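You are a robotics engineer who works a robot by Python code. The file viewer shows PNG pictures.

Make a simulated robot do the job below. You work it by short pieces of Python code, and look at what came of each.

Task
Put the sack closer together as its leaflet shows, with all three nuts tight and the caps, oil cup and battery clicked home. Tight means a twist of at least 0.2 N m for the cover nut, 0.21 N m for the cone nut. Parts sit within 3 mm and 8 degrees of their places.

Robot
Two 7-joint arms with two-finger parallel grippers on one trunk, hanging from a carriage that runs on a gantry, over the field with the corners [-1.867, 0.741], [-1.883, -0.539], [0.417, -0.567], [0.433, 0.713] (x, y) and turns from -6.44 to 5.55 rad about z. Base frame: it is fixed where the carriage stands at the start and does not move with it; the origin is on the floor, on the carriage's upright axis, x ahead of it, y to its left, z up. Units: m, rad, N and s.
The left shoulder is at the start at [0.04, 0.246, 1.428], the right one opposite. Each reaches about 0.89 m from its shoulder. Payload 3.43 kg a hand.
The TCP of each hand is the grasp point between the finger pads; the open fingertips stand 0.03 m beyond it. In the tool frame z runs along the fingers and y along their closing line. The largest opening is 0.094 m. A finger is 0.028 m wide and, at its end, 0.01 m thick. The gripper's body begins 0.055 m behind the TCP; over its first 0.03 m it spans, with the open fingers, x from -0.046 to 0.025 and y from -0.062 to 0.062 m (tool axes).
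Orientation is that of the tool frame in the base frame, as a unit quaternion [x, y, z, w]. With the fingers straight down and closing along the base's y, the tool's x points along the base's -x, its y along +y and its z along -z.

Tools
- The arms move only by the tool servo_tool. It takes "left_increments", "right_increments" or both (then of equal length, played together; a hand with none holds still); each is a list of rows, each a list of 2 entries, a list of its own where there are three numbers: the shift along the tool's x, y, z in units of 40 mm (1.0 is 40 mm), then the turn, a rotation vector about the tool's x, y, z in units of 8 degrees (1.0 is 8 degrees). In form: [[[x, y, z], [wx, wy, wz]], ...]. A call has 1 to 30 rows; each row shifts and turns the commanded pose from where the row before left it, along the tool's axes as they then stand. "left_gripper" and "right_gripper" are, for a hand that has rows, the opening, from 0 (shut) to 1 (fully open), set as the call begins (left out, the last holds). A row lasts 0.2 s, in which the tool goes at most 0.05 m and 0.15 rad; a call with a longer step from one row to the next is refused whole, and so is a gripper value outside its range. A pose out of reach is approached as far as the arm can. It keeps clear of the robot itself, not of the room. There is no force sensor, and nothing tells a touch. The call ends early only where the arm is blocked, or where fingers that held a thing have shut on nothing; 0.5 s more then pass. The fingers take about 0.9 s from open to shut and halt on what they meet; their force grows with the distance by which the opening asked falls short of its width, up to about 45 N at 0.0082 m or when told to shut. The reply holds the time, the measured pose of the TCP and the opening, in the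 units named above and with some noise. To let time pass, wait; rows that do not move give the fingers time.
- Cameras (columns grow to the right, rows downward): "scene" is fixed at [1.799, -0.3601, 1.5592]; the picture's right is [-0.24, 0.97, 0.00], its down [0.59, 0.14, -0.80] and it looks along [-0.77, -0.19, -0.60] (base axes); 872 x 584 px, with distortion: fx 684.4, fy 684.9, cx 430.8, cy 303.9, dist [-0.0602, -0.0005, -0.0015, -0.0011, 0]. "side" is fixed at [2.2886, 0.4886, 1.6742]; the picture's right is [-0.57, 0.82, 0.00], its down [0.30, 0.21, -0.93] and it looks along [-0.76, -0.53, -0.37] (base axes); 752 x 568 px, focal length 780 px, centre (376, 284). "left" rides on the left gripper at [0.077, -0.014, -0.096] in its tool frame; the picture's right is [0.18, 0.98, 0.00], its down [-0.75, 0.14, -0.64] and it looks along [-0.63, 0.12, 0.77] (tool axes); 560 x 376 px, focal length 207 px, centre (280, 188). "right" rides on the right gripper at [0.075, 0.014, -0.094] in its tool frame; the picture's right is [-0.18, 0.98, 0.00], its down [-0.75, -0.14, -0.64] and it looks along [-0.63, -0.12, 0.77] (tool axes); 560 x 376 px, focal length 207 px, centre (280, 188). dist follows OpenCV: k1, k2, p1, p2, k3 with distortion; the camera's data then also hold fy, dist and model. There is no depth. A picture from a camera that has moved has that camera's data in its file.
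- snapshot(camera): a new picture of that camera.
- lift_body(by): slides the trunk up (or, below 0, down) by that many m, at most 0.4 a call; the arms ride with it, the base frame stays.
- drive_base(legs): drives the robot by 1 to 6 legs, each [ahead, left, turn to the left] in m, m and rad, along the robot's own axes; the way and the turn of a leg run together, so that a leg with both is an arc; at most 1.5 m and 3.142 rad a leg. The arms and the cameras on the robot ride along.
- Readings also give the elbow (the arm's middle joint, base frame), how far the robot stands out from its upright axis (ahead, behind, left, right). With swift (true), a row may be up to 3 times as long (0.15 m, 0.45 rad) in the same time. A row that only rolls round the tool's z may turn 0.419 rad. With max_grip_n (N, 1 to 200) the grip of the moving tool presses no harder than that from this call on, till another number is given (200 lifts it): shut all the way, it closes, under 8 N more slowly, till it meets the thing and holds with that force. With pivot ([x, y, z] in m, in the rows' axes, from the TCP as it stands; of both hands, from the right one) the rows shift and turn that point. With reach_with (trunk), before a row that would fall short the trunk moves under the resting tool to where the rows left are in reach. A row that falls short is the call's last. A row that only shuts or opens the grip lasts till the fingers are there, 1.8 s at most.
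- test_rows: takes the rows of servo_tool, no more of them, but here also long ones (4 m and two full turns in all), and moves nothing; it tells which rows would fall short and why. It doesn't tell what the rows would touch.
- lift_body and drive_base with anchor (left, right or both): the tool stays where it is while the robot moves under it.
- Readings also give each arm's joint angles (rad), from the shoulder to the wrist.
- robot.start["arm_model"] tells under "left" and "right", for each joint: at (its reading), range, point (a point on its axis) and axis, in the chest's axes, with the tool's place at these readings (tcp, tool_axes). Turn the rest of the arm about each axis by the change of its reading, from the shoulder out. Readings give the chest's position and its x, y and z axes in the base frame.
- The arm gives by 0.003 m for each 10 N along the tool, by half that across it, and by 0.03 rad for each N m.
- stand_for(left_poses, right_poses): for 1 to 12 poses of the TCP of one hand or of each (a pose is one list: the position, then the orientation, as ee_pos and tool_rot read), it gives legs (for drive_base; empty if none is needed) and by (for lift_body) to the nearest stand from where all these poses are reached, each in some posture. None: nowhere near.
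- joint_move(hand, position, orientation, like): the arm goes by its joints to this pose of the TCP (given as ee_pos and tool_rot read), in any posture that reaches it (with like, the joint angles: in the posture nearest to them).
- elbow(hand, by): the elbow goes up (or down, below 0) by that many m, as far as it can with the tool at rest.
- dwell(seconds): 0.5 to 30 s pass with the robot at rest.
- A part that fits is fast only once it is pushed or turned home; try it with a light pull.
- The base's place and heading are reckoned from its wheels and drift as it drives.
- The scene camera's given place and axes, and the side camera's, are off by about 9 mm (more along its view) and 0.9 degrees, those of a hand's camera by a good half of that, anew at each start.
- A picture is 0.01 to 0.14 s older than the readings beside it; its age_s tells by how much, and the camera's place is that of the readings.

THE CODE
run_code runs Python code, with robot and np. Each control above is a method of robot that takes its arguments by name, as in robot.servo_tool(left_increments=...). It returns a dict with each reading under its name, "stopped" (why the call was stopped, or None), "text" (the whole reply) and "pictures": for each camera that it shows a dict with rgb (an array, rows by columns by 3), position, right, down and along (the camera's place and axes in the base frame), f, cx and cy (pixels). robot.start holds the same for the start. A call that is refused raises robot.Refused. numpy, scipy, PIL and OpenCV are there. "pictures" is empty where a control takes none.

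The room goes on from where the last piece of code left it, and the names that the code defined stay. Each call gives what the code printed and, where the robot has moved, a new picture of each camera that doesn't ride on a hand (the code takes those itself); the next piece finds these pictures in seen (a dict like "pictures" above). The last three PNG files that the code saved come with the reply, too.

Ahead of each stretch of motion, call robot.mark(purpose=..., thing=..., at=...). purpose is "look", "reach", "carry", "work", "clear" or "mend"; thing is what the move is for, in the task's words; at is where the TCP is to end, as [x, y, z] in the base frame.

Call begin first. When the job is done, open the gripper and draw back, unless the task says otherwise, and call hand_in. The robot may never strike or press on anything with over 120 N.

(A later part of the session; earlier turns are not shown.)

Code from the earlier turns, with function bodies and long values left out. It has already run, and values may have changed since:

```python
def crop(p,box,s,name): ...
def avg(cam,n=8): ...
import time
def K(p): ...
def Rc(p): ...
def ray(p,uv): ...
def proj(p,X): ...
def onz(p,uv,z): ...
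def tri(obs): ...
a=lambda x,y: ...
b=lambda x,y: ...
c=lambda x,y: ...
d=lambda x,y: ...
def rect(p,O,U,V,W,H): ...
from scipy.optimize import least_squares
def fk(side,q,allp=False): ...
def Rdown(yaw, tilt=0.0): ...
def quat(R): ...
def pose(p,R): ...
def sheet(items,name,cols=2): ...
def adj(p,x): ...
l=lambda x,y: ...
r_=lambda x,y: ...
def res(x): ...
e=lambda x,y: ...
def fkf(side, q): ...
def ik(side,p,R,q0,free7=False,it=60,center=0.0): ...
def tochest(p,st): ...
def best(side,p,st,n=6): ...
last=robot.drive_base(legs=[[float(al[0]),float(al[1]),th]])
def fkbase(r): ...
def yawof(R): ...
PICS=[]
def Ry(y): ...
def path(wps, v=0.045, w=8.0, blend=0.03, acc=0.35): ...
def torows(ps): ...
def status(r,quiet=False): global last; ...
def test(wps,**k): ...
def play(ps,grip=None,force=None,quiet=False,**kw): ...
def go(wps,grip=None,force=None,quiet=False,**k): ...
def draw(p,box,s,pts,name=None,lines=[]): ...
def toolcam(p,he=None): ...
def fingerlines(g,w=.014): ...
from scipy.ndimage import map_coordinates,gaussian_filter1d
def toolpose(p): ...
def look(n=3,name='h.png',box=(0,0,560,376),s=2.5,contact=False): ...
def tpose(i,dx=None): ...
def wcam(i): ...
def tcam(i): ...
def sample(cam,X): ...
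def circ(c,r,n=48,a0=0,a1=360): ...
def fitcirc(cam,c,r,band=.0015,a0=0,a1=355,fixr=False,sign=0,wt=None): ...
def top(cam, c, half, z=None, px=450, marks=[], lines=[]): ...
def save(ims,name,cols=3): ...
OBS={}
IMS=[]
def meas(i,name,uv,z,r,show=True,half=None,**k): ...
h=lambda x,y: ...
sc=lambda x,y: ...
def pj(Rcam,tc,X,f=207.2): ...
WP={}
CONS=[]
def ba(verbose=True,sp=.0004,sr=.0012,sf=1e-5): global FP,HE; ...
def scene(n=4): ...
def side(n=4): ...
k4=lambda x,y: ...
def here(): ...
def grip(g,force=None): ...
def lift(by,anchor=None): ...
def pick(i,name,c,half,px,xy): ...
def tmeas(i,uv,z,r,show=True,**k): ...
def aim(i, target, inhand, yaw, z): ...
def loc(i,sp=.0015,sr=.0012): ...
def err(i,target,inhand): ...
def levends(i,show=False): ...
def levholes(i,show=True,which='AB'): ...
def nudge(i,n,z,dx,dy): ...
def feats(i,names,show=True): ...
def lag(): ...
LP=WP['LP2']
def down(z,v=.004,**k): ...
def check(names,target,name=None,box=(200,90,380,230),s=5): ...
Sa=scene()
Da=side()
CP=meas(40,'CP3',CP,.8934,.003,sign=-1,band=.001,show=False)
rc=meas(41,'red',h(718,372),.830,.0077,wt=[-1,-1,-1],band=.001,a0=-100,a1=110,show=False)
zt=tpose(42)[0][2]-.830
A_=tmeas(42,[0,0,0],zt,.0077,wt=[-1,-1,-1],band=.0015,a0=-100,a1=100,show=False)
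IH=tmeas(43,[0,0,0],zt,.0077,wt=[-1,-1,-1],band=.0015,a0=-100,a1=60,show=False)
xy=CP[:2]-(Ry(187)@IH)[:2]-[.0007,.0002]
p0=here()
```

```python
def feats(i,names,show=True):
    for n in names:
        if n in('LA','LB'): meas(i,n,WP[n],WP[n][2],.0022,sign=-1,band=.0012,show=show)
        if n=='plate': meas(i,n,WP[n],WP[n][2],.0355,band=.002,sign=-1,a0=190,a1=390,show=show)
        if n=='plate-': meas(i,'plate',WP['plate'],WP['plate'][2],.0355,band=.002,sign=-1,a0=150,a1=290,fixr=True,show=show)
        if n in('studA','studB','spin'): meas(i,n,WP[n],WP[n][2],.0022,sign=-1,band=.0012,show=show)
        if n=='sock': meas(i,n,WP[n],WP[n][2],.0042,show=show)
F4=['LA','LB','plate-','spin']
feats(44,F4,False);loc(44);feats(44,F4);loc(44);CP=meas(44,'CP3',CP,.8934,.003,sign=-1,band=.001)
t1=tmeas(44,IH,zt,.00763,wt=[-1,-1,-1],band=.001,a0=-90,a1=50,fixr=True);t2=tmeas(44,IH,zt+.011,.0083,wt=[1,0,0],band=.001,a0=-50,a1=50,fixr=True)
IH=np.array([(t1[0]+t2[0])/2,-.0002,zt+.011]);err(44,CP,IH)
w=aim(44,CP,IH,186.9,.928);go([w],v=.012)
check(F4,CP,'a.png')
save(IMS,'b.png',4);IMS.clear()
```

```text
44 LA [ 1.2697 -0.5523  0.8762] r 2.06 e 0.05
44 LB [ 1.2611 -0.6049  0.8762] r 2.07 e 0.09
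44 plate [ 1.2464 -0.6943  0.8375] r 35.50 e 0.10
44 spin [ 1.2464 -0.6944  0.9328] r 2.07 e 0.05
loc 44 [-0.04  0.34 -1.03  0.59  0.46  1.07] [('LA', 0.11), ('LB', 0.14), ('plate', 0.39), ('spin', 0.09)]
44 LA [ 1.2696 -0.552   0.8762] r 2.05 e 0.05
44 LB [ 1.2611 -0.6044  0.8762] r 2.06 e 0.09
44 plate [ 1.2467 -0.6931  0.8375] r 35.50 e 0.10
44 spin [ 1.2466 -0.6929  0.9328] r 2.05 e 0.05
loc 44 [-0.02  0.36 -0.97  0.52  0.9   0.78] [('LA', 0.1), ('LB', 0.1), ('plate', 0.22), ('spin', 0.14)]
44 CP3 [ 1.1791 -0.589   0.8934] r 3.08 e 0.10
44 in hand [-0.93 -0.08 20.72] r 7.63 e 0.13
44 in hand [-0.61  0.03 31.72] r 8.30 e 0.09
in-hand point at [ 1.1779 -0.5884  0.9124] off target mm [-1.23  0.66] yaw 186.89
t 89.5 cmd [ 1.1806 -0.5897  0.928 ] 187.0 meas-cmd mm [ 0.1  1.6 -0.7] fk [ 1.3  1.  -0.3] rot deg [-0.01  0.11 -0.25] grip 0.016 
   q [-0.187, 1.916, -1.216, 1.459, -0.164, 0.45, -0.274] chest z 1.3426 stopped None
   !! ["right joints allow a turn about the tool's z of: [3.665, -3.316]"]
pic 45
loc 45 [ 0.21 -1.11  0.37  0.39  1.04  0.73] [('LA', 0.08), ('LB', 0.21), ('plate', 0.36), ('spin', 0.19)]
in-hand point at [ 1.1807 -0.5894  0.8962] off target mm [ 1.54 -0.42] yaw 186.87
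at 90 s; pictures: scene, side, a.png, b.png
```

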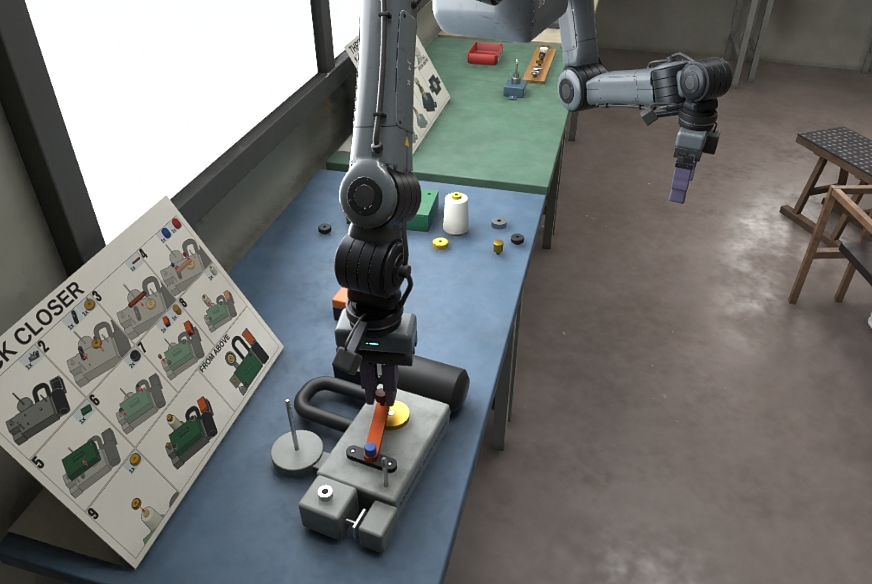

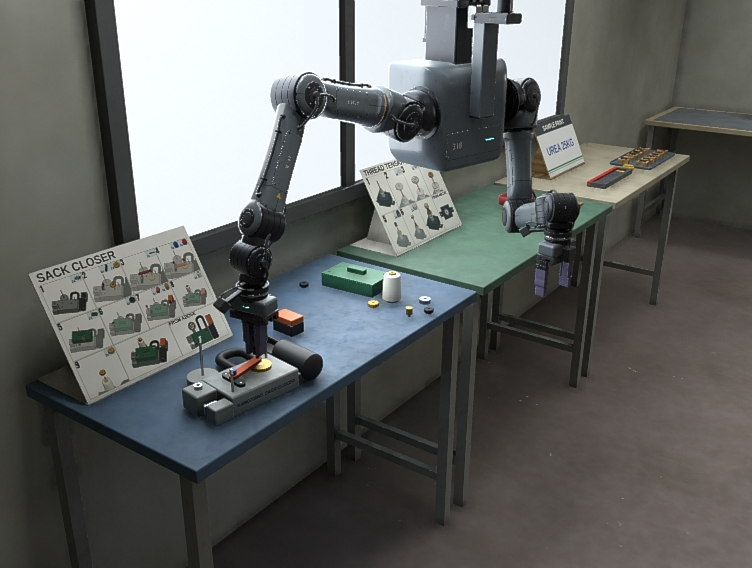

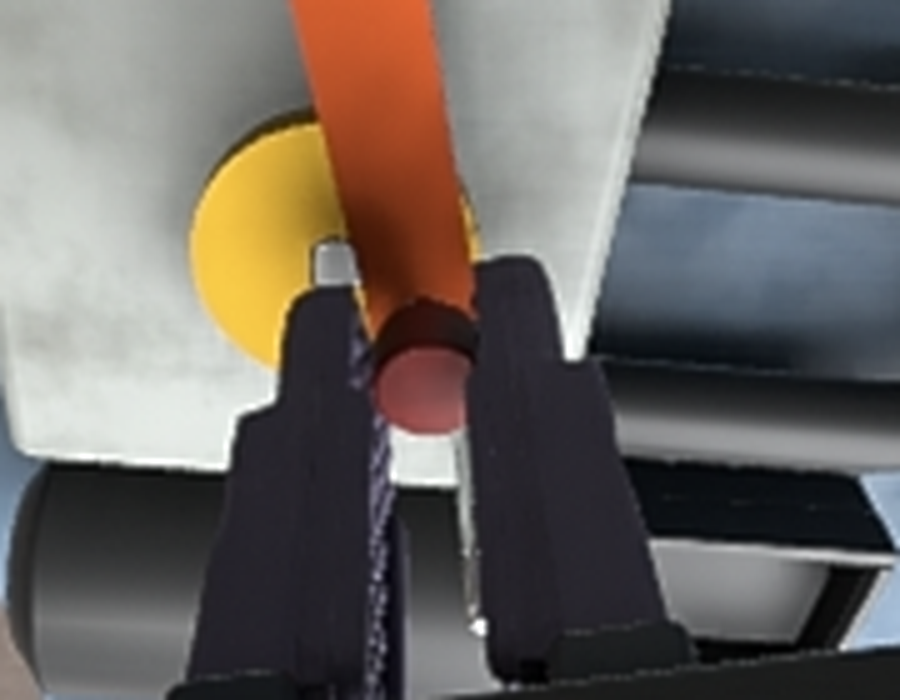

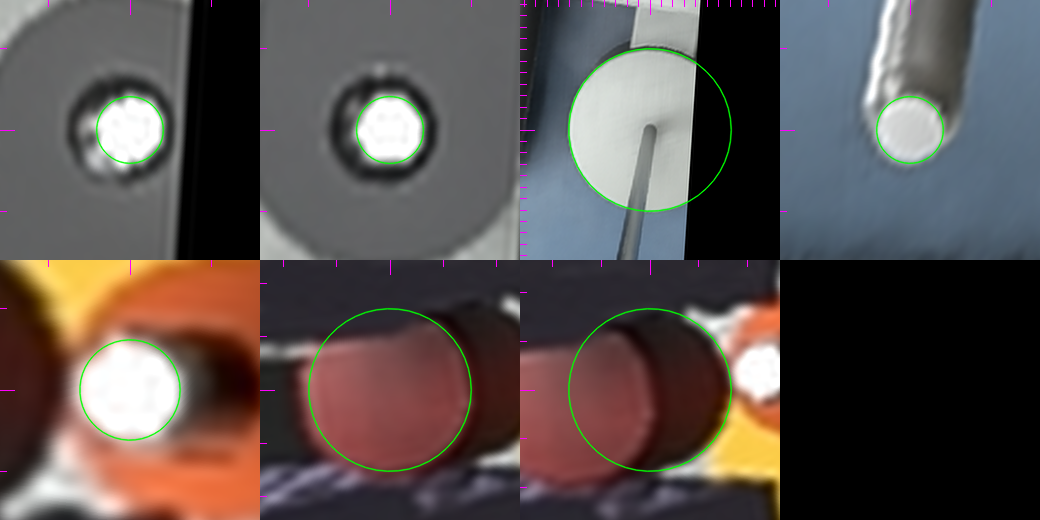

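```python
def settle(w,n=2): return play(np.array([w]*n))
settle(aim(45,CP,IH,186.9,.927))
e_=check(F4,CP)
assert np.linalg.norm((e_-CP)[:2])<.0007
robot.mark(purpose='work',thing='red cap',at=[1.179,-.589,.917])
down(.920)
e_=check(F4,CP)
if e_[2]<.8905:
    down(.908)
    e_=check(F4,CP,'a.png'); tmeas(len(PICS)-1,IH,zt,.00763,wt=[-1,-1,-1],band=.001,a0=-90,a1=50,fixr=True,show=False)
```

```text
t 90.0 cmd [ 1.1791 -0.5893  0.927 ] 187.0 meas-cmd mm [ 1.4 -0.3  0.6] fk [ 1.4  0.2 -0.1] rot deg [-0.01  0.11 -0.16] grip 0.016 
   q [-0.187, 1.916, -1.218, 1.463, -0.162, 0.447, -0.274] chest z 1.3426 stopped None
   !! ["right joints allow a turn about the tool's z of: [3.665, -3.142]"]
pic 46
loc 46 [ 0.3  -0.55 -0.16  0.26  0.44  0.55] [('LA', 0.1), ('LB', 0.08), ('plate', 0.14), ('spin', 0.07)]
in-hand point at [ 1.1799 -0.5898  0.8954] off target mm [ 0.8  -0.79] yaw 186.89
Traceback (most recent call last):
  File "code53", line 5, in <module>
    assert np.linalg.norm((e_-CP)[:2])<.0007
           ^^^^^^^^^^^^^^^^^^^^^^^^^^^^^^^^^
AssertionError
at 90 s; pictures: scene, side
```

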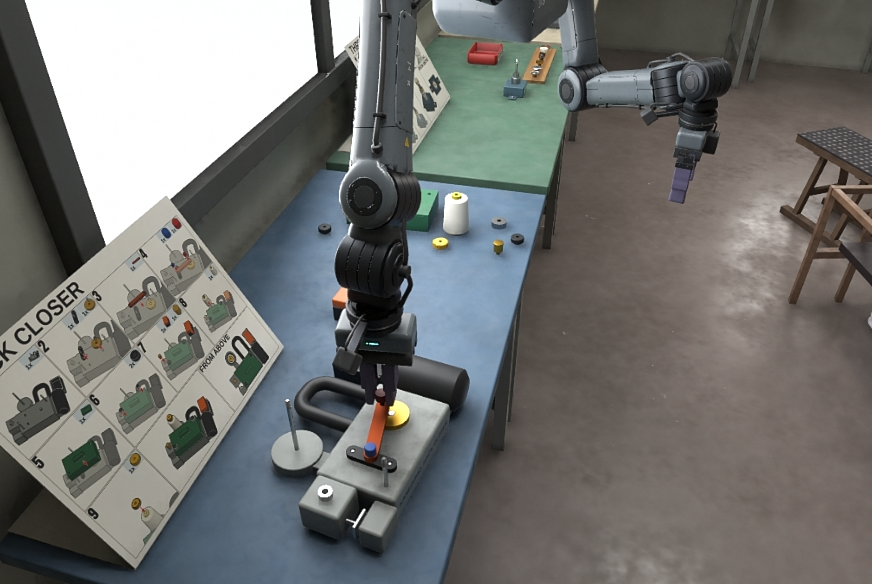

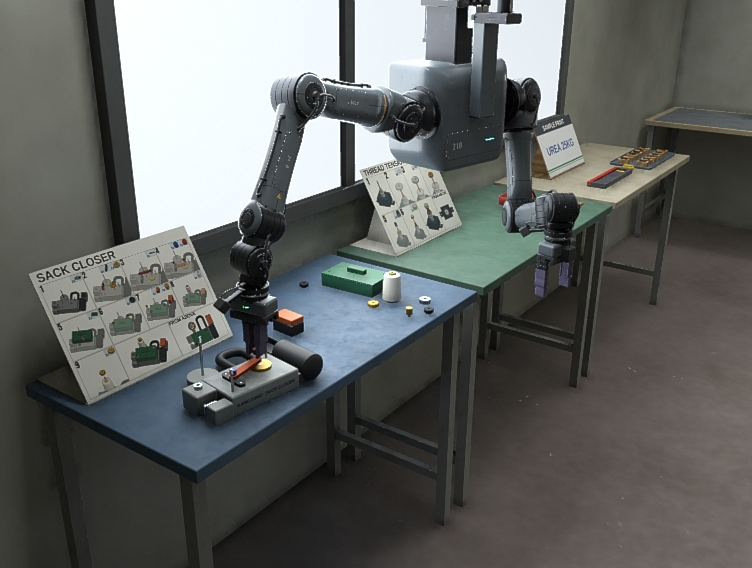

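```python
robot.mark(purpose='work',thing='red cap',at=[1.179,-.589,.917])
w=here();w[0]-=.0005;w[1]+=.0006
go([[w[0],w[1],.926,w[3]],[w[0],w[1],.920,w[3]]],v=.003,blend=.001)
e_=check(F4,CP)
if e_[2]<.8905:
    down(.908)
    e_=check(F4,CP,'a.png'); tmeas(len(PICS)-1,IH,zt,.00763,wt=[-1,-1,-1],band=.001,a0=-90,a1=50,fixr=True,show=False)
```

```text
t 91.3 cmd [ 1.1786 -0.5887  0.92  ] 187.0 meas-cmd mm [0.3 1.1 0.5] fk [1.2 1.1 0.3] rot deg [-0.01  0.11 -0.16] grip 0.016 
   q [-0.19, 1.899, -1.208, 1.454, -0.169, 0.438, -0.279] chest z 1.3426 stopped None
   !! ["right joints allow a turn about the tool's z of: [3.665, -3.142]"]
pic 47
loc 47 [ 0.23 -1.36 -0.46  0.28  3.38  0.92] [('LA', 0.08), ('LB', 0.2), ('plate', 0.14), ('spin', 0.25)]
in-hand point at [ 1.1786 -0.5889  0.8882] off target mm [-0.5   0.16] yaw 186.93
t 92.4 cmd [ 1.1786 -0.5887  0.908 ] 187.0 meas-cmd mm [0.6 0.5 9. ] fk [1.5 1.3 8.8] rot deg [-0.03  0.46 -0.05] grip 0.016 
   q [-0.195, 1.885, -1.197, 1.44, -0.18, 0.445, -0.284] chest z 1.343 stopped None
   !! ["right joints allow a turn about the tool's z of: [3.491, -3.142]"]
pic 48
loc 48 [ 0.16 -1.18  0.94  0.19  0.04  2.16] [('LA', 0.35), ('LB', 0.89), ('plate', 1.85), ('spin', 0.2)]
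in-hand point at [ 1.1788 -0.5889  0.8861] off target mm [-0.37  0.1 ] yaw 186.98
48 in hand [-0.86 -0.07 20.72] r 7.63 e 0.13
at 92 s; pictures: scene, side, a.png
```

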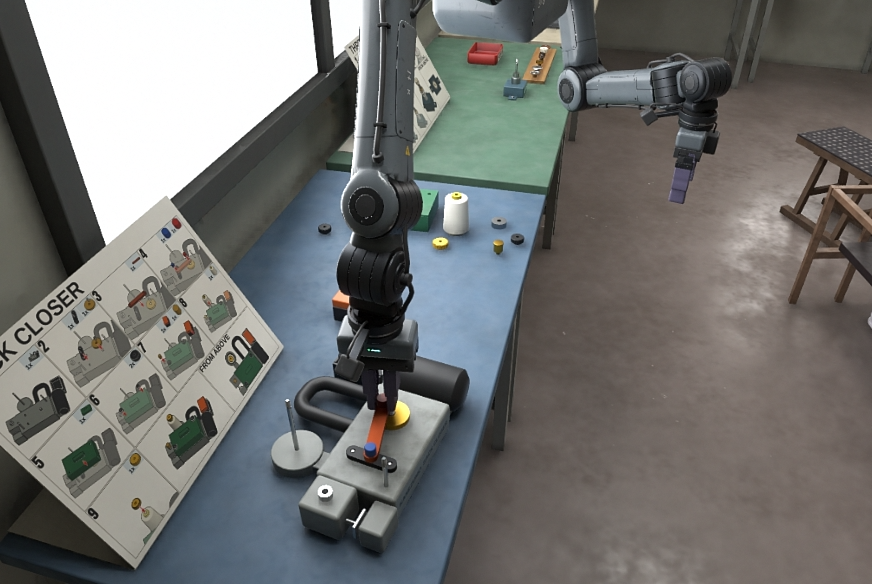

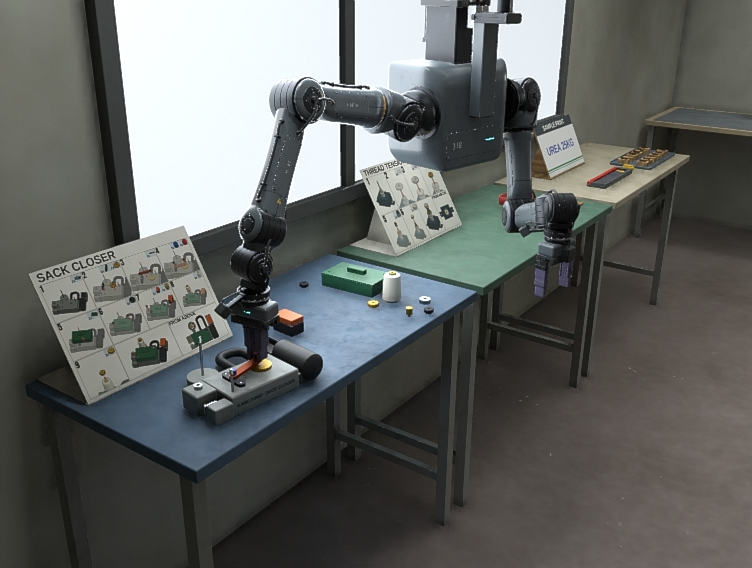

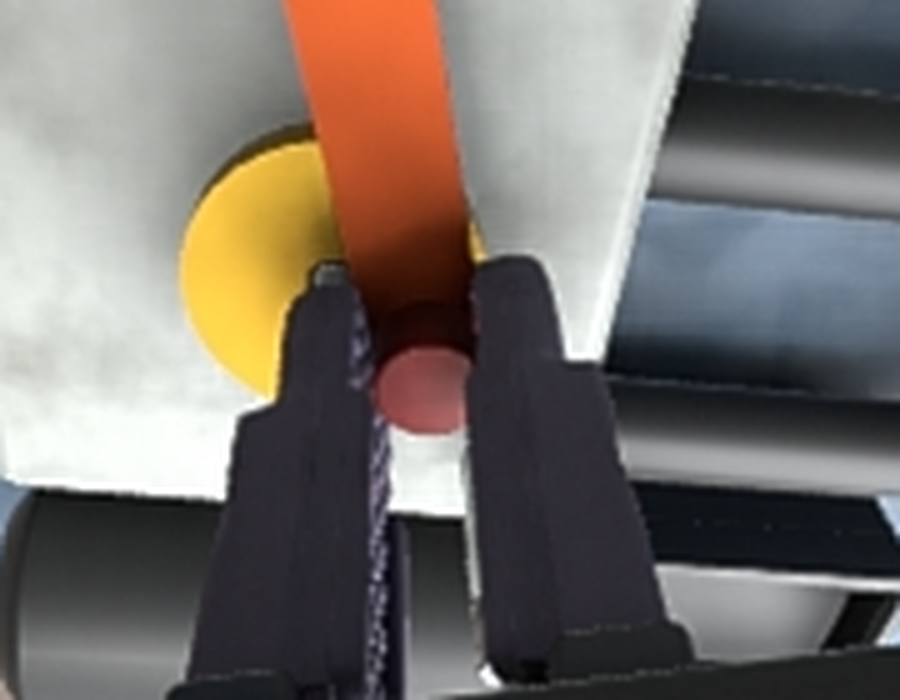

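```python
for k in [k for k in OBS if k[0] in (47,48)]: del OBS[k]
Sa=scene();Da=side()
down(.9196,v=.006)
look(name='a.png',box=(200,90,380,230),s=5,contact=True)
save([draw(Sa,(360,388,415,433),11,[]),draw(scene(),(360,388,415,433),11,[]),draw(Da,(230,340,285,385),11,[]),draw(side(),(230,340,285,385),11,[])],'b.png',2)
```

```text
t 93.5 cmd [ 1.1786 -0.5887  0.9196] 187.0 meas-cmd mm [-0.9  0.8  0.4] fk [ 0.1  1.2 -1. ] rot deg [-0.01  0.11 -0.28] grip 0.016 
   q [-0.19, 1.895, -1.206, 1.452, -0.173, 0.44, -0.279] chest z 1.3425 stopped None
   !! ["right joints allow a turn about the tool's z of: [3.665, -3.142]"]
pic 49
at 94 s; pictures: scene, side, a.png, b.png
```

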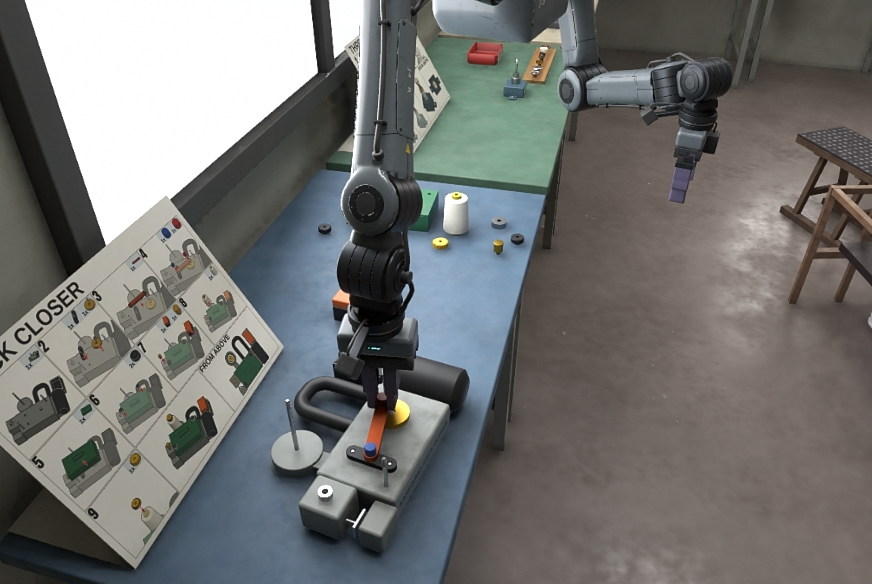

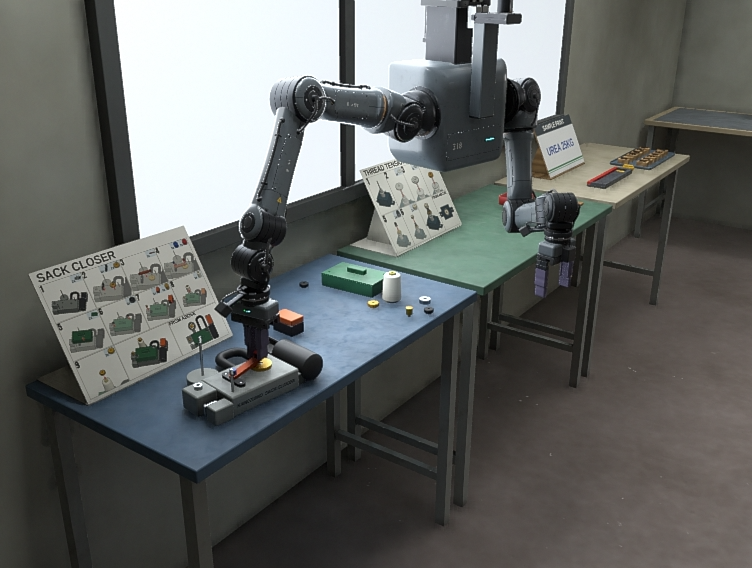

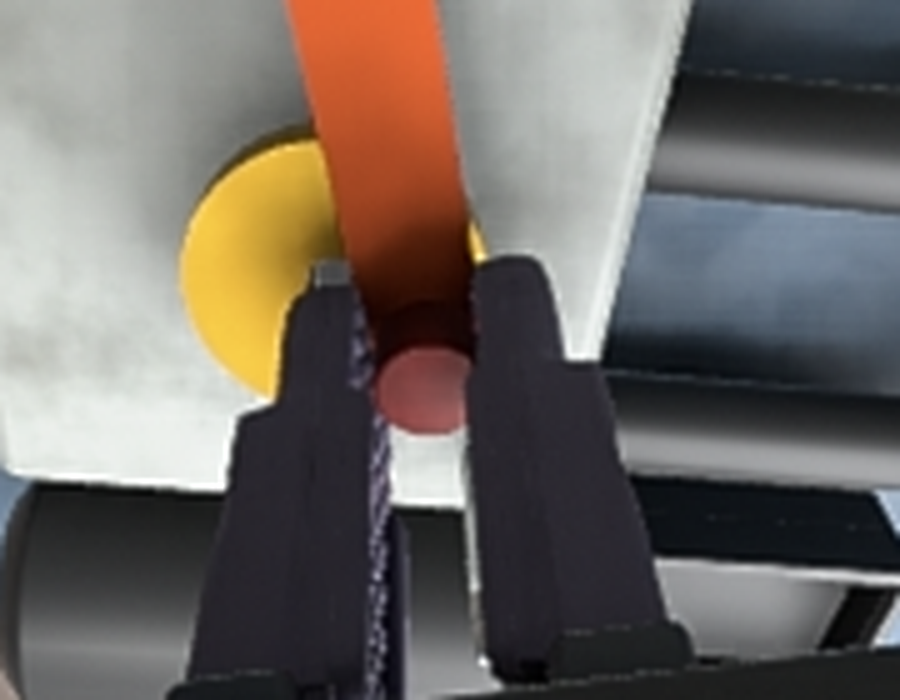

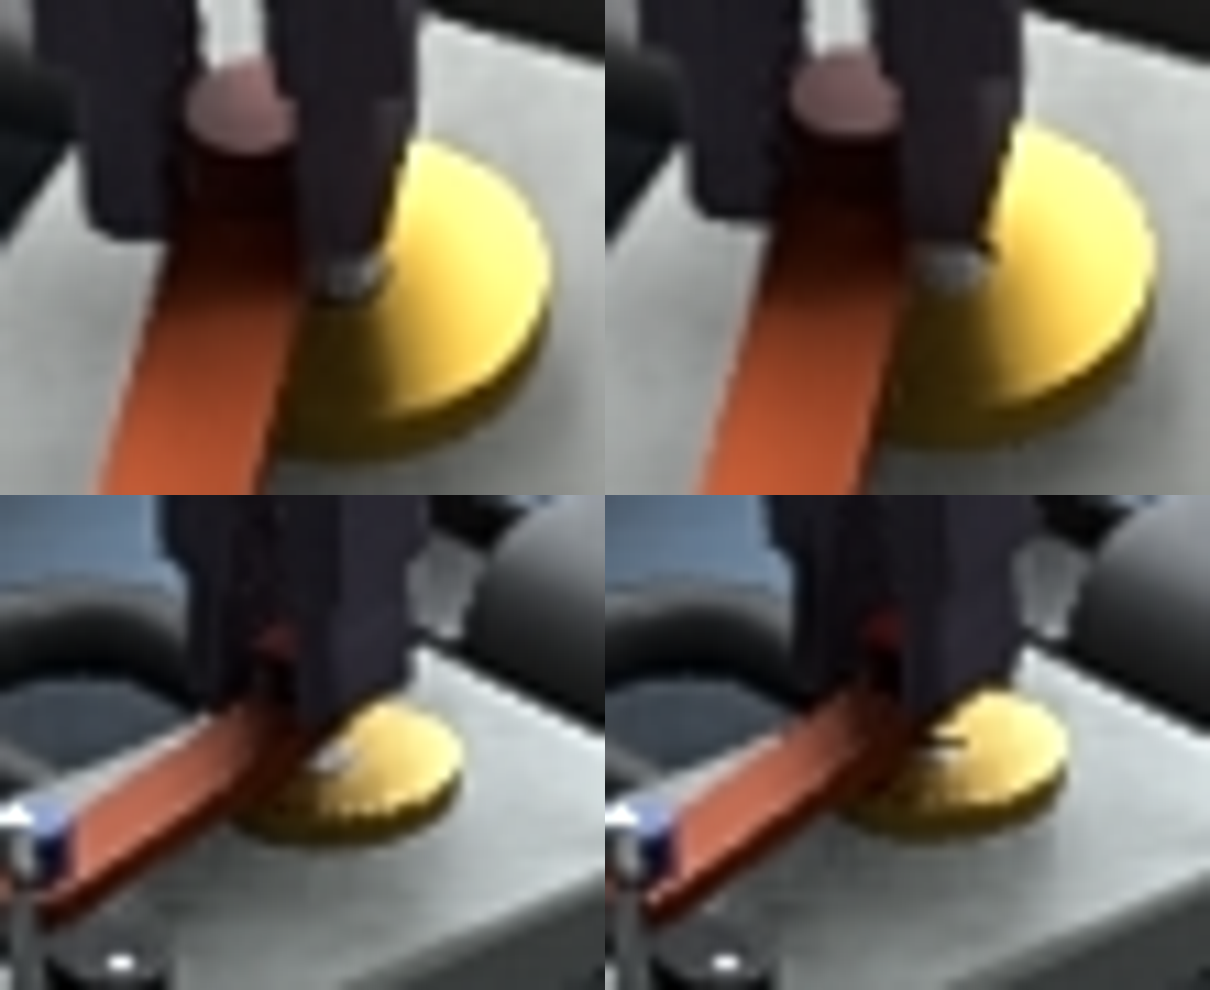

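```python
down(.9145,v=.005)
robot.mark(purpose='clear',thing='red cap',at=[1.179,-.589,1.06])
p0=here()
play(np.array([[p0[0],p0[1],.916,p0[3]]]*4),grip=.38)
lift(.145)
look(name='a.png')
ch1=tri([(wcam(2),OBS[(2,'covh1')]),(wcam(3),OBS[(3,'covh1')]),(wcam(10),h(199,716)),(wcam(11),h(155,775))]);ch2=tri([(wcam(22),h(62,640)),(wcam(9),h(269,704)),(wcam(21),h(263,736)),(wcam(14),h(307,768))])
print(ch1,ch2,onz(wcam(3),OBS[(3,'covh1')],.859),onz(wcam(22),h(62,640),.859))
test([[.80,-.70,1.0,128],[.582,-.755,.965,93],[.582,-.755,.89,93]])
for z in (.965,.89): print(best('right',[.582,-.755,z],[.416,-.5565,1.369,1.487],10))
```

```text
t 94.2 cmd [ 1.1786 -0.5887  0.9145] 187.0 meas-cmd mm [1.7 1.7 2.4] fk [0.3 0.9 1.7] rot deg [ 0.    0.   -0.16] grip 0.016 
   q [-0.192, 1.888, -1.203, 1.447, -0.175, 0.436, -0.283] chest z 1.3427 stopped None
   !! ["right joints allow a turn about the tool's z of: [3.665, -3.142]"]
t 95.1 cmd [ 1.1786 -0.5887  0.916 ] 187.0 meas-cmd mm [2.  1.8 1. ] fk [1.4 0.7 0.5] rot deg [ 0.    0.   -0.16] grip 0.0358 
   q [-0.192, 1.888, -1.203, 1.445, -0.175, 0.436, -0.283] chest z 1.3426 stopped None
   !! ["right joints allow a turn about the tool's z of: [3.665, -3.142]"]
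t 97.5 cmd [ 1.1786 -0.5887  1.061 ] 187.0 meas-cmd mm [0.4 0.6 0.5] fk [-0.7 -0.4  0.4] rot deg [ 0.    0.   -0.16] grip 0.0358 
   q [-0.225, 1.894, -1.189, 1.449, -0.154, 0.438, -0.267] chest z 1.4873 stopped None
pic 50
(array([ 0.6147, -0.8288,  0.8567]), [array([ 0. , -0.1]), array([-0. , -0.1]), array([-0.4,  0.3]), array([ 0.4, -0.3])]) (array([ 0.5381, -0.6869,  0.8575]), [array([-0.4,  0.5]), array([-0.3, -0.6]), array([-0.1,  0.4]), array([ 0.5, -0. ])]) [ 0.6194 -0.8234  0.859 ] [ 0.5436 -0.6887  0.859 ]
every row is in reach
(np.float64(0.27315211325795796), array([-0.7539,  0.8623, -1.546 ,  2.0808,  1.1929, -0.7649, -1.6635]))
(np.float64(0.5152729822389971), array([-0.5413,  0.8152, -1.6446,  1.8499,  0.9508, -0.8123, -1.5091]))
at 97 s; pictures: scene, side, a.png
```

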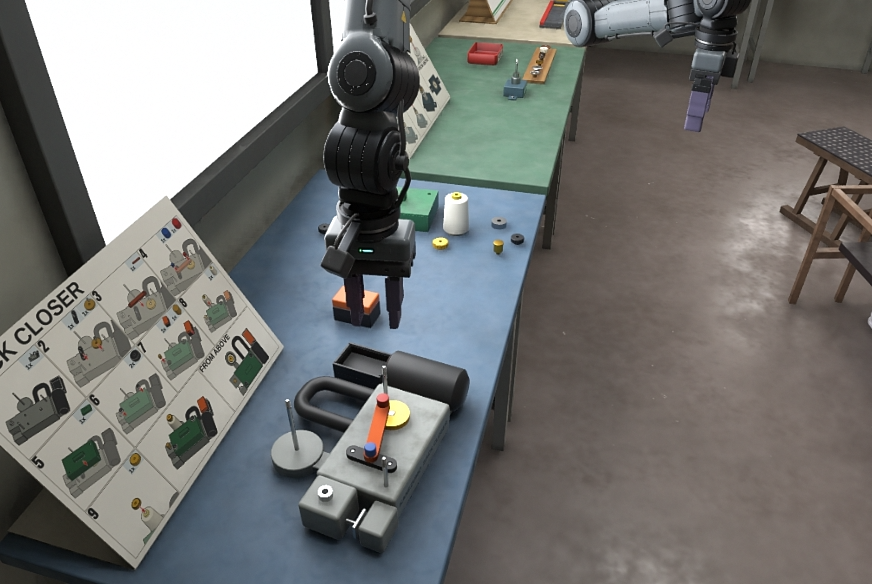

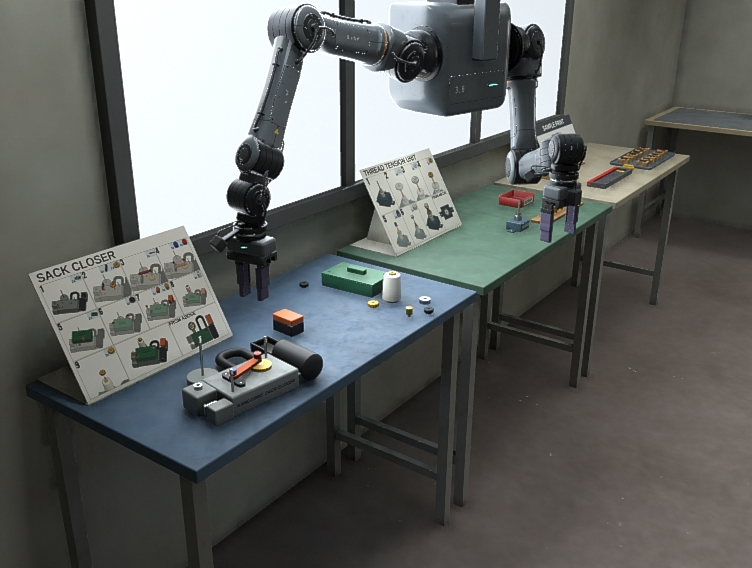

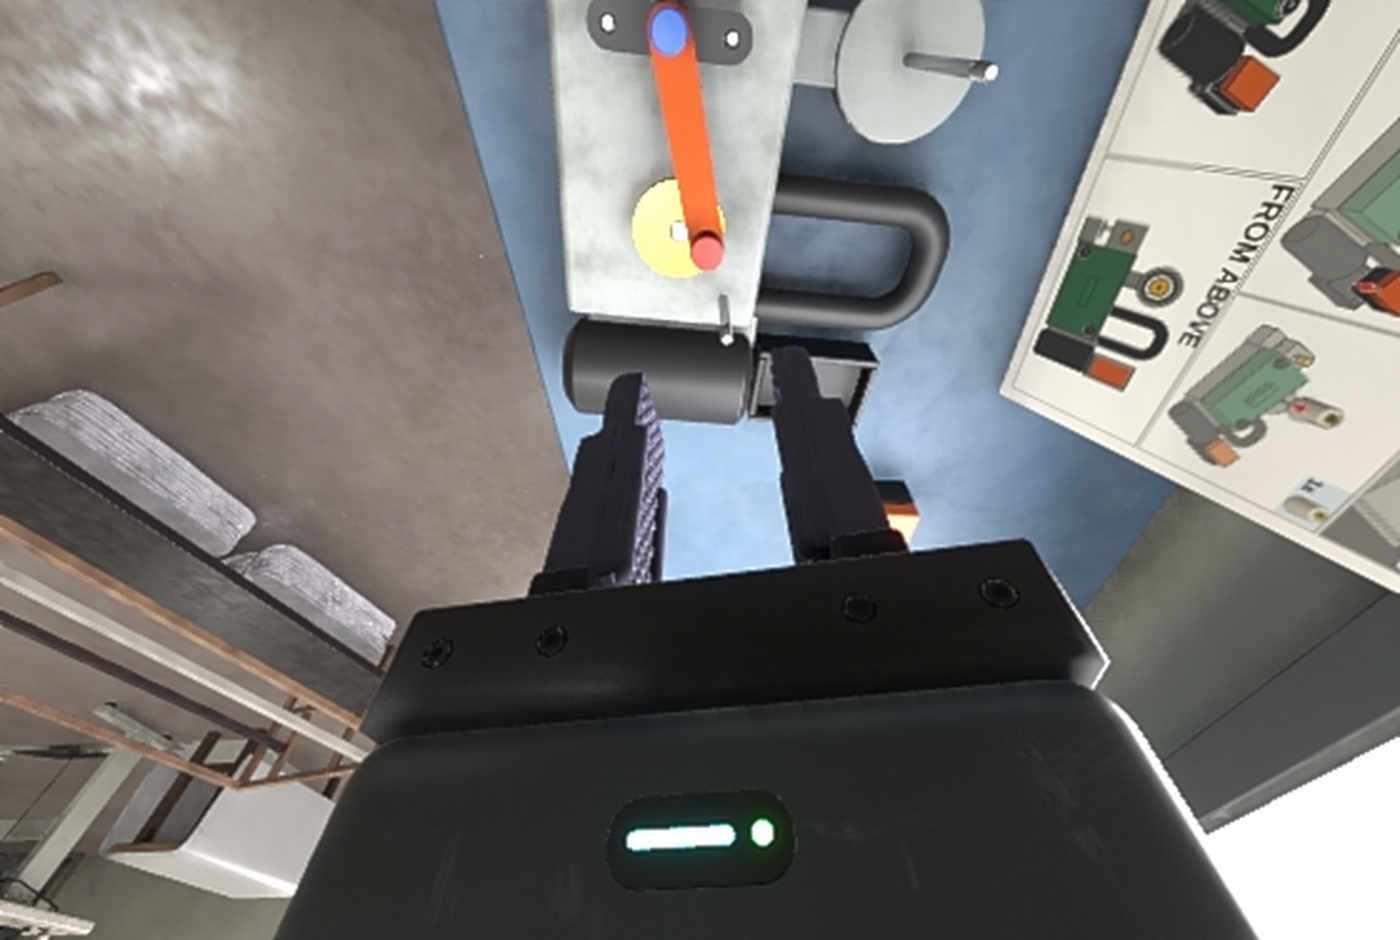

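```python
robot.mark(purpose='reach',thing='cover',at=[.578,-.757,.89])
go([[.85,-.69,.985,135],[.68,-.737,.955,107]],grip=.42)
look(name='a.png')
go([[.578,-.757,.94,93],[.578,-.757,.92,93]],blend=.02)
look(name='b.png')
save([draw(scene(),(335,385,425,490),6,[]),draw(side(),(205,335,285,405),8,[])],'c.png')
```

```text
t 100.8 cmd [ 0.68  -0.737  0.955] 107.0 meas-cmd mm [-2.1  3.   0.7] fk [-2.8  2.9  1.2] rot deg [-0.14 -0.18 -0.01] grip 0.04 
   q [-0.386, 1.173, -1.827, 2.143, 0.948, -0.775, 0.424] chest z 1.4874 stopped None
   !! ["right joints allow a turn about the tool's z of: [2.618, -3.491]"]
pic 51
t 102.3 cmd [ 0.578 -0.757  0.92 ] 93.0 meas-cmd mm [-0.6  3.4  1. ] fk [-0.1  2.9  0.9] rot deg [-0.08  0.08 -0.41] grip 0.04 
   q [-0.478, 0.822, -1.791, 1.936, 1.119, -0.857, 0.506] chest z 1.4874 stopped None
   !! ["right joints allow a turn about the tool's z of: [2.793, -3.84]"]
pic 52
at 102 s; pictures: scene, side, a.png, b.png, c.png
```

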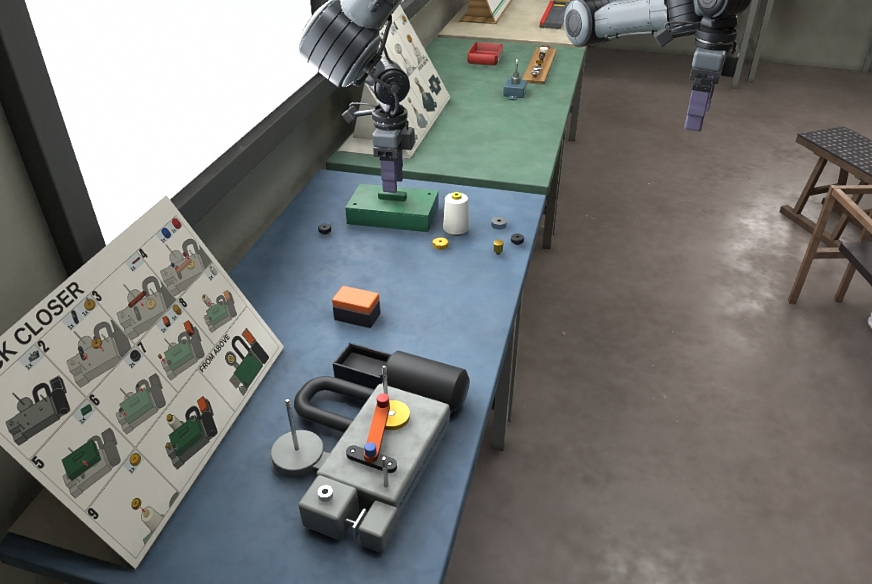

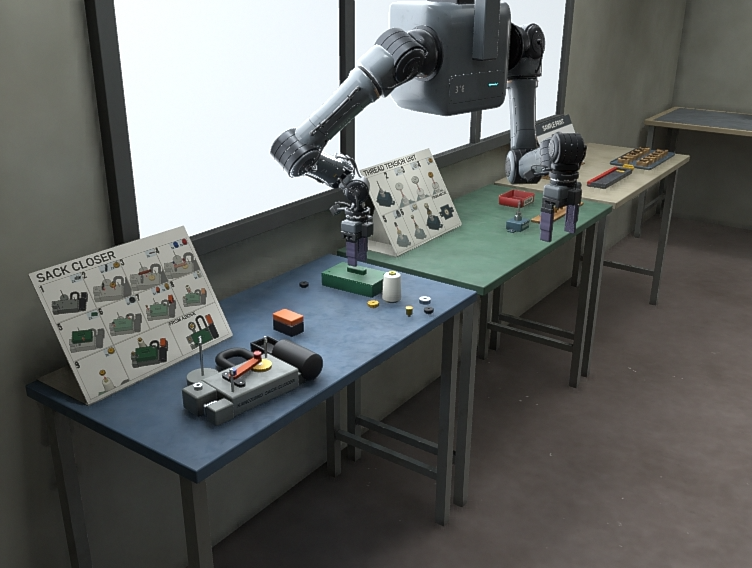

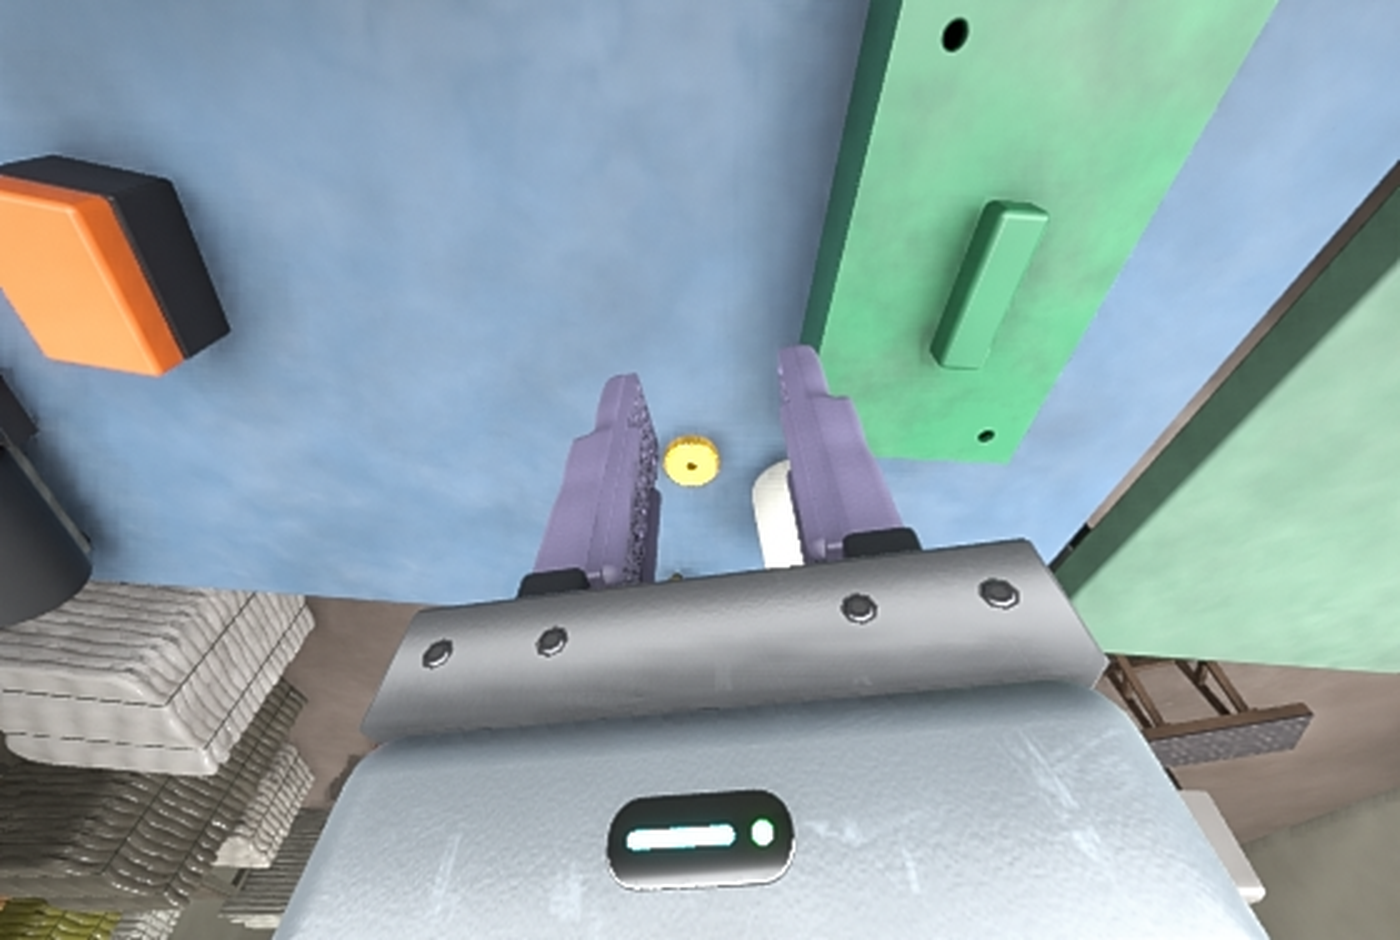

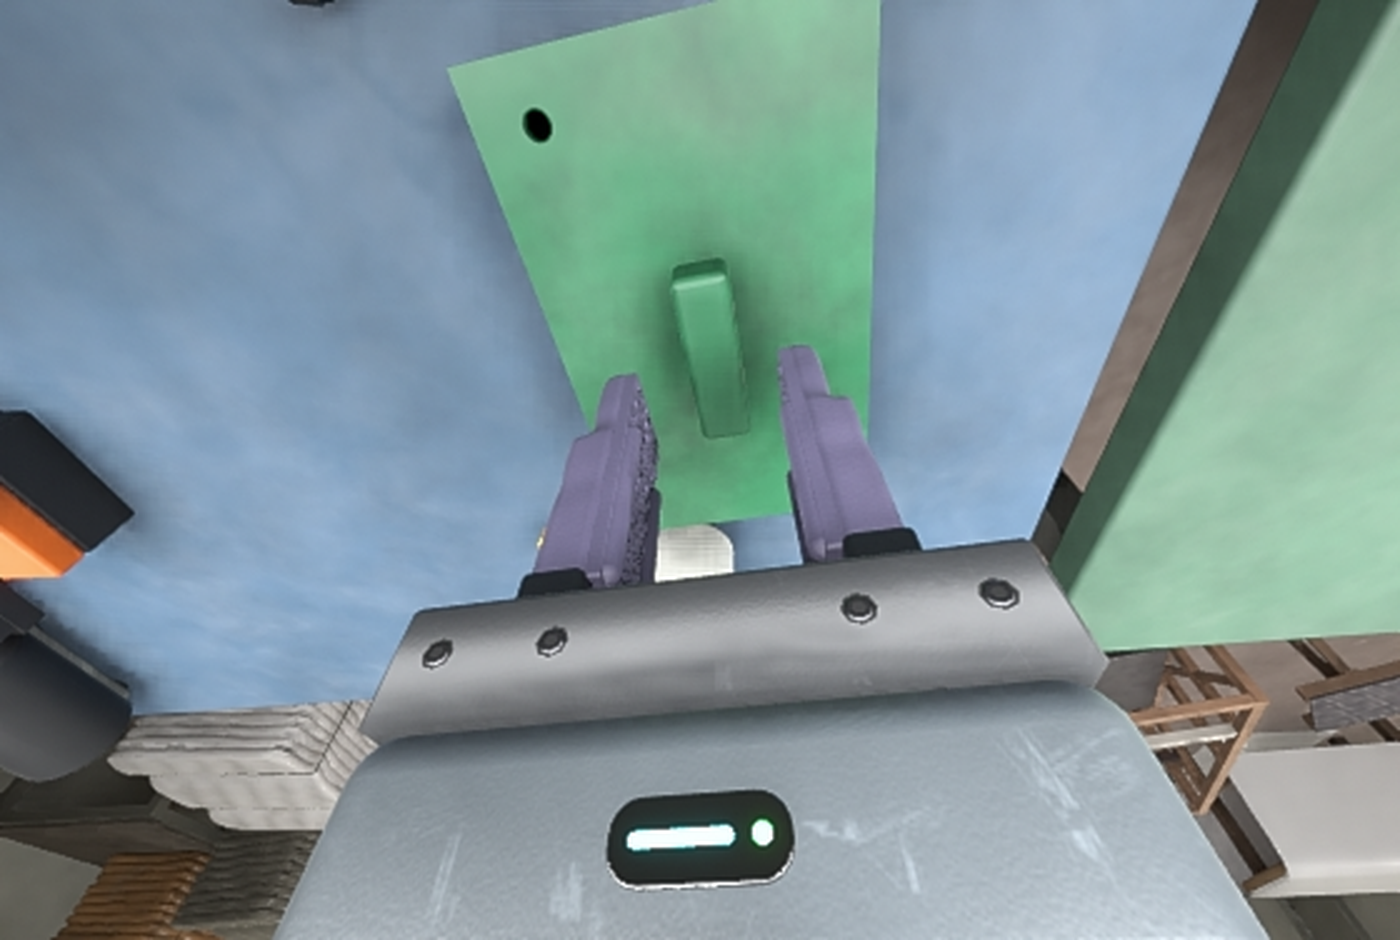

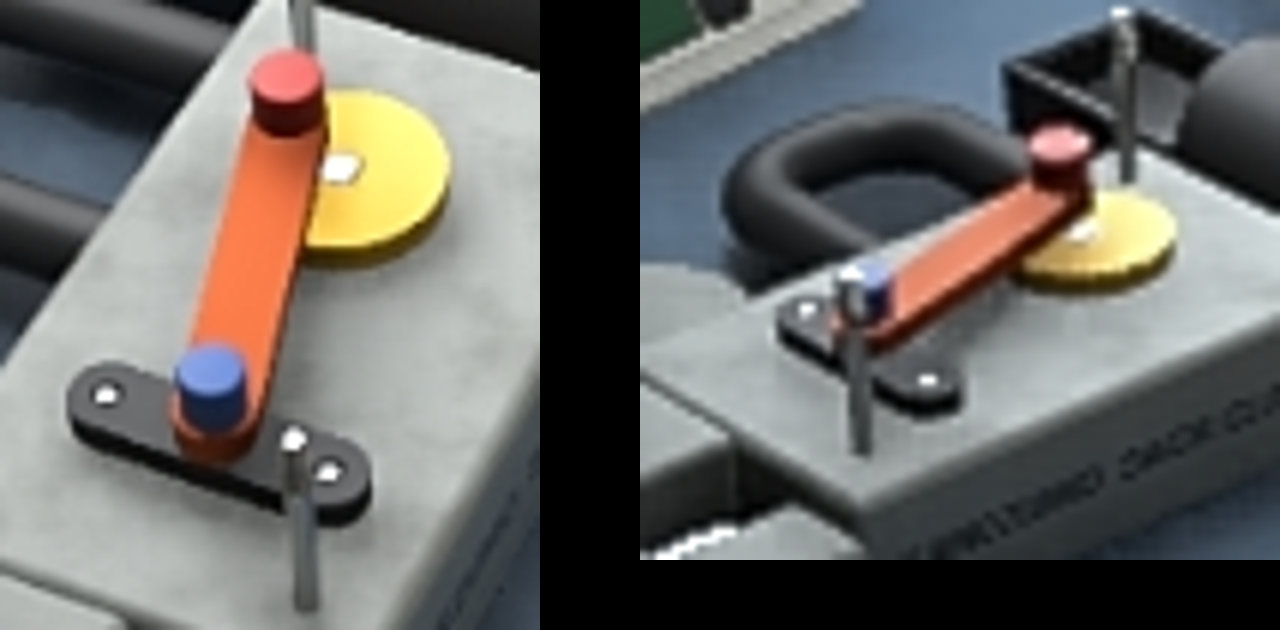

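```python
def fitline(cam,a_,b_,z,band=.002,wt=None):
    P0=onz(cam,np.array(a_,float),z) if len(a_)==2 else np.array([a_[0],a_[1],z]);P1=onz(cam,np.array(b_,float),z) if len(b_)==2 else np.array([b_[0],b_[1],z])
    for it in range(2):
        d_=(P1-P0)/np.linalg.norm(P1-P0);n=np.array([-d_[1],d_[0],0]);t=np.linspace(0,1,60);dr=np.linspace(-band,band,61)
        I=sample(cam,P0+t[:,None,None]*(P1-P0)+dr[None,:,None]*n);G=gaussian_filter1d(I,2,axis=1,order=1)
        G=np.linalg.norm(G,axis=2) if wt is None else G@np.array(wt,float)
        o=dr[G[:,2:-2].argmax(1)+2]; s=least_squares(lambda x:(x[0]+(x[1]-x[0])*t-o)/.0002,[np.median(o)]*2,loss='cauchy')
        P0=P0+s.x[0]*n;P1=P1+s.x[1]*n
    return P0,P1,np.degrees(np.arctan2(*(P1-P0)[1::-1])),np.median(np.abs(s.fun))*.2
meas(51,'covh1',h(956,34),.857,.0035,sign=1);meas(51,'covh2',h(986,436),.857,.0035,sign=1);meas(52,'covh1',h(538,125),.857,.0035,sign=1);meas(22,'covh2',h(62,640),.857,.0035,sign=1)
meas(51,'cnut',h(691,466),.831,.003,sign=1);meas(1,'cnut',h(1220,175),.831,.003,sign=1);meas(8,'cnut',h(549,545),.831,.003,sign=1)
CONS.append(lambda D_:[(D_['covh1'][2]-D_['covh2'][2])/.0001,(np.linalg.norm(D_['covh1']-D_['covh2'])-np.linalg.norm(D_['studA']-D_['studB']))/.0002])
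feats(50,['LA','LB','spin','studA'],False)
for k in [k for k in OBS if k[0] in (34,36,37,38,39,45)]: del OBS[k]
t=time.time();ba(['covh1','covh2','cnut','studA','studB','nutL','nutR','spin','sock'],sp=.0006);print(time.time()-t)
ang=lambda v:np.degrees(np.arctan2(v[1],v[0]))
a1=onz(wcam(51),OBS[(51,'covh1')],WP['covh1'][2]);a2=onz(wcam(51),OBS[(51,'covh2')],WP['covh1'][2])
print('holes',ang(a2-a1),np.linalg.norm(a2-a1),'studs',ang(WP['studA']-WP['studB']),np.linalg.norm(WP['studA']-WP['studB']))
zc=WP['covh1'][2]
print(fitline(wcam(51),h(1265,22),h(1020,442),zc,wt=[0,1,-1]));print(fitline(wcam(51),h(899,15),h(824,335),zc))
print(fitline(wcam(52),h(881,15),h(869,400),zc,wt=[0,1,-1]));print(fitline(wcam(52),h(452,80),h(580,410),zc,wt=[0,-1,1]));print(fitline(wcam(52),h(460,65),h(700,4),zc,wt=[0,-1,1]))
save(IMS,'a.png',4);IMS.clear()
```

```text
51 covh1 [ 0.6155 -0.8268  0.857 ] r 3.82 e 0.05
51 covh2 [ 0.5368 -0.6854  0.857 ] r 3.60 e 0.09
52 covh1 [ 0.6166 -0.8263  0.857 ] r 3.87 e 0.05
22 covh2 [ 0.5373 -0.6871  0.857 ] r 3.44 e 0.18
51 cnut [ 0.6753 -0.6286  0.831 ] r 2.65 e 0.14
1 cnut [ 0.6753 -0.6299  0.831 ] r 2.82 e 0.14
8 cnut [ 0.6754 -0.6291  0.831 ] r 2.18 e 0.23
50 LA [ 1.2694 -0.5517  0.8762] r 2.47 e 0.05
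50 LB [ 1.2608 -0.6042  0.8762] r 2.24 e 0.07
50 spin [ 1.2463 -0.6933  0.9328] r 2.15 e 0.06
50 studA [ 1.1433 -0.5964  0.9205] r 2.72 e 0.09
cost 70.0 dof 273 HE [ -4.94  -1.74 -13.72  -6.02   1.2    0.43] sd [0.14 0.33 0.52 1.17 0.8  0.67] finger [13.86  0.54 29.95] f 0.0 0.0
  nutL [ 0.6767 -0.8739  0.8326] [1.41 2.15 1.27] [(2, 0.11), (3, 0.09), (29, 0.15)]
  covh1 [ 0.6162 -0.827   0.858 ] [0.42 0.44 0.67] [(2, 0.08), (3, 0.07), (51, 0.03), (52, 0.04)]
  nutR [ 0.6237 -0.4824  0.8319] [1.47 0.52 1.14] [(1, 0.16), (4, 0.07), (5, 0.03), (8, 0.04), (15, 0.07)]
  sock [ 1.3304 -0.6154  0.8777] [0.3  0.27 0.63] [(9, 0.09), (10, 0.14), (11, 0.39), (12, 0.07), (13, 0.09), (14, 0.23), (18, 0.4), (19, 0.29), (32, 0.09), (33, 0.25), (35, 0.13)]
  studA [ 1.144  -0.5963  0.9208] [0.31 0.23 0.58] [(9, 0.08), (10, 0.28), (11, 0.03), (21, 0.13), (28, 0.08), (50, 0.14)]
  studB [ 1.2976 -0.5484  0.9208] [0.25 0.22 0.57] [(10, 0.19), (11, 0.14), (14, 0.59), (19, 0.07), (25, 0.05), (26, 0.05), (27, 0.04), (32, 0.02), (33, 0.08), (35, 0.03), (40, 0.09)]
  spin [ 1.2467 -0.6931  0.933 ] [0.27 0.38 0.62] [(25, 0.13), (26, 0.05), (28, 0.15), (40, 0.04), (44, 0.07), (46, 0.03), (50, 0.05)]
  covh2 [ 0.5378 -0.6865  0.858 ] [0.51 0.48 0.67] [(51, 0.08), (22, 0.07)]
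  cnut [ 0.6757 -0.6294  0.8318] [0.5  0.39 0.76] [(51, 0.04), (1, 0.09), (8, 0.24)]
0.8335733413696289
holes 119.12668402139667 0.16104691449892464 studs -162.68143313583 0.1609488414229906
(array([ 0.5304, -0.8399,  0.858 ]), array([ 0.5237, -0.6848,  0.858 ]), np.float64(92.50573159350378), np.float64(0.05414401251384174))
(array([ 0.6344, -0.8296,  0.858 ]), array([ 0.6298, -0.7288,  0.858 ]), np.float64(92.5696519325803), np.float64(0.1376308249014393))
(array([ 0.5233, -0.8374,  0.858 ]), array([ 0.5173, -0.7258,  0.858 ]), np.float64(93.0932228649521), np.float64(0.43440439286957383))
(array([ 0.6379, -0.8395,  0.858 ]), array([ 0.6343, -0.7363,  0.858 ]), np.float64(92.02358627761895), np.float64(0.4151184955570655))
(array([ 0.6313, -0.8424,  0.858 ]), array([ 0.5692, -0.8452,  0.858 ]), np.float64(-177.4006033239694), np.float64(0.06396297222393431))
at 102 s; pictures: a.png
```

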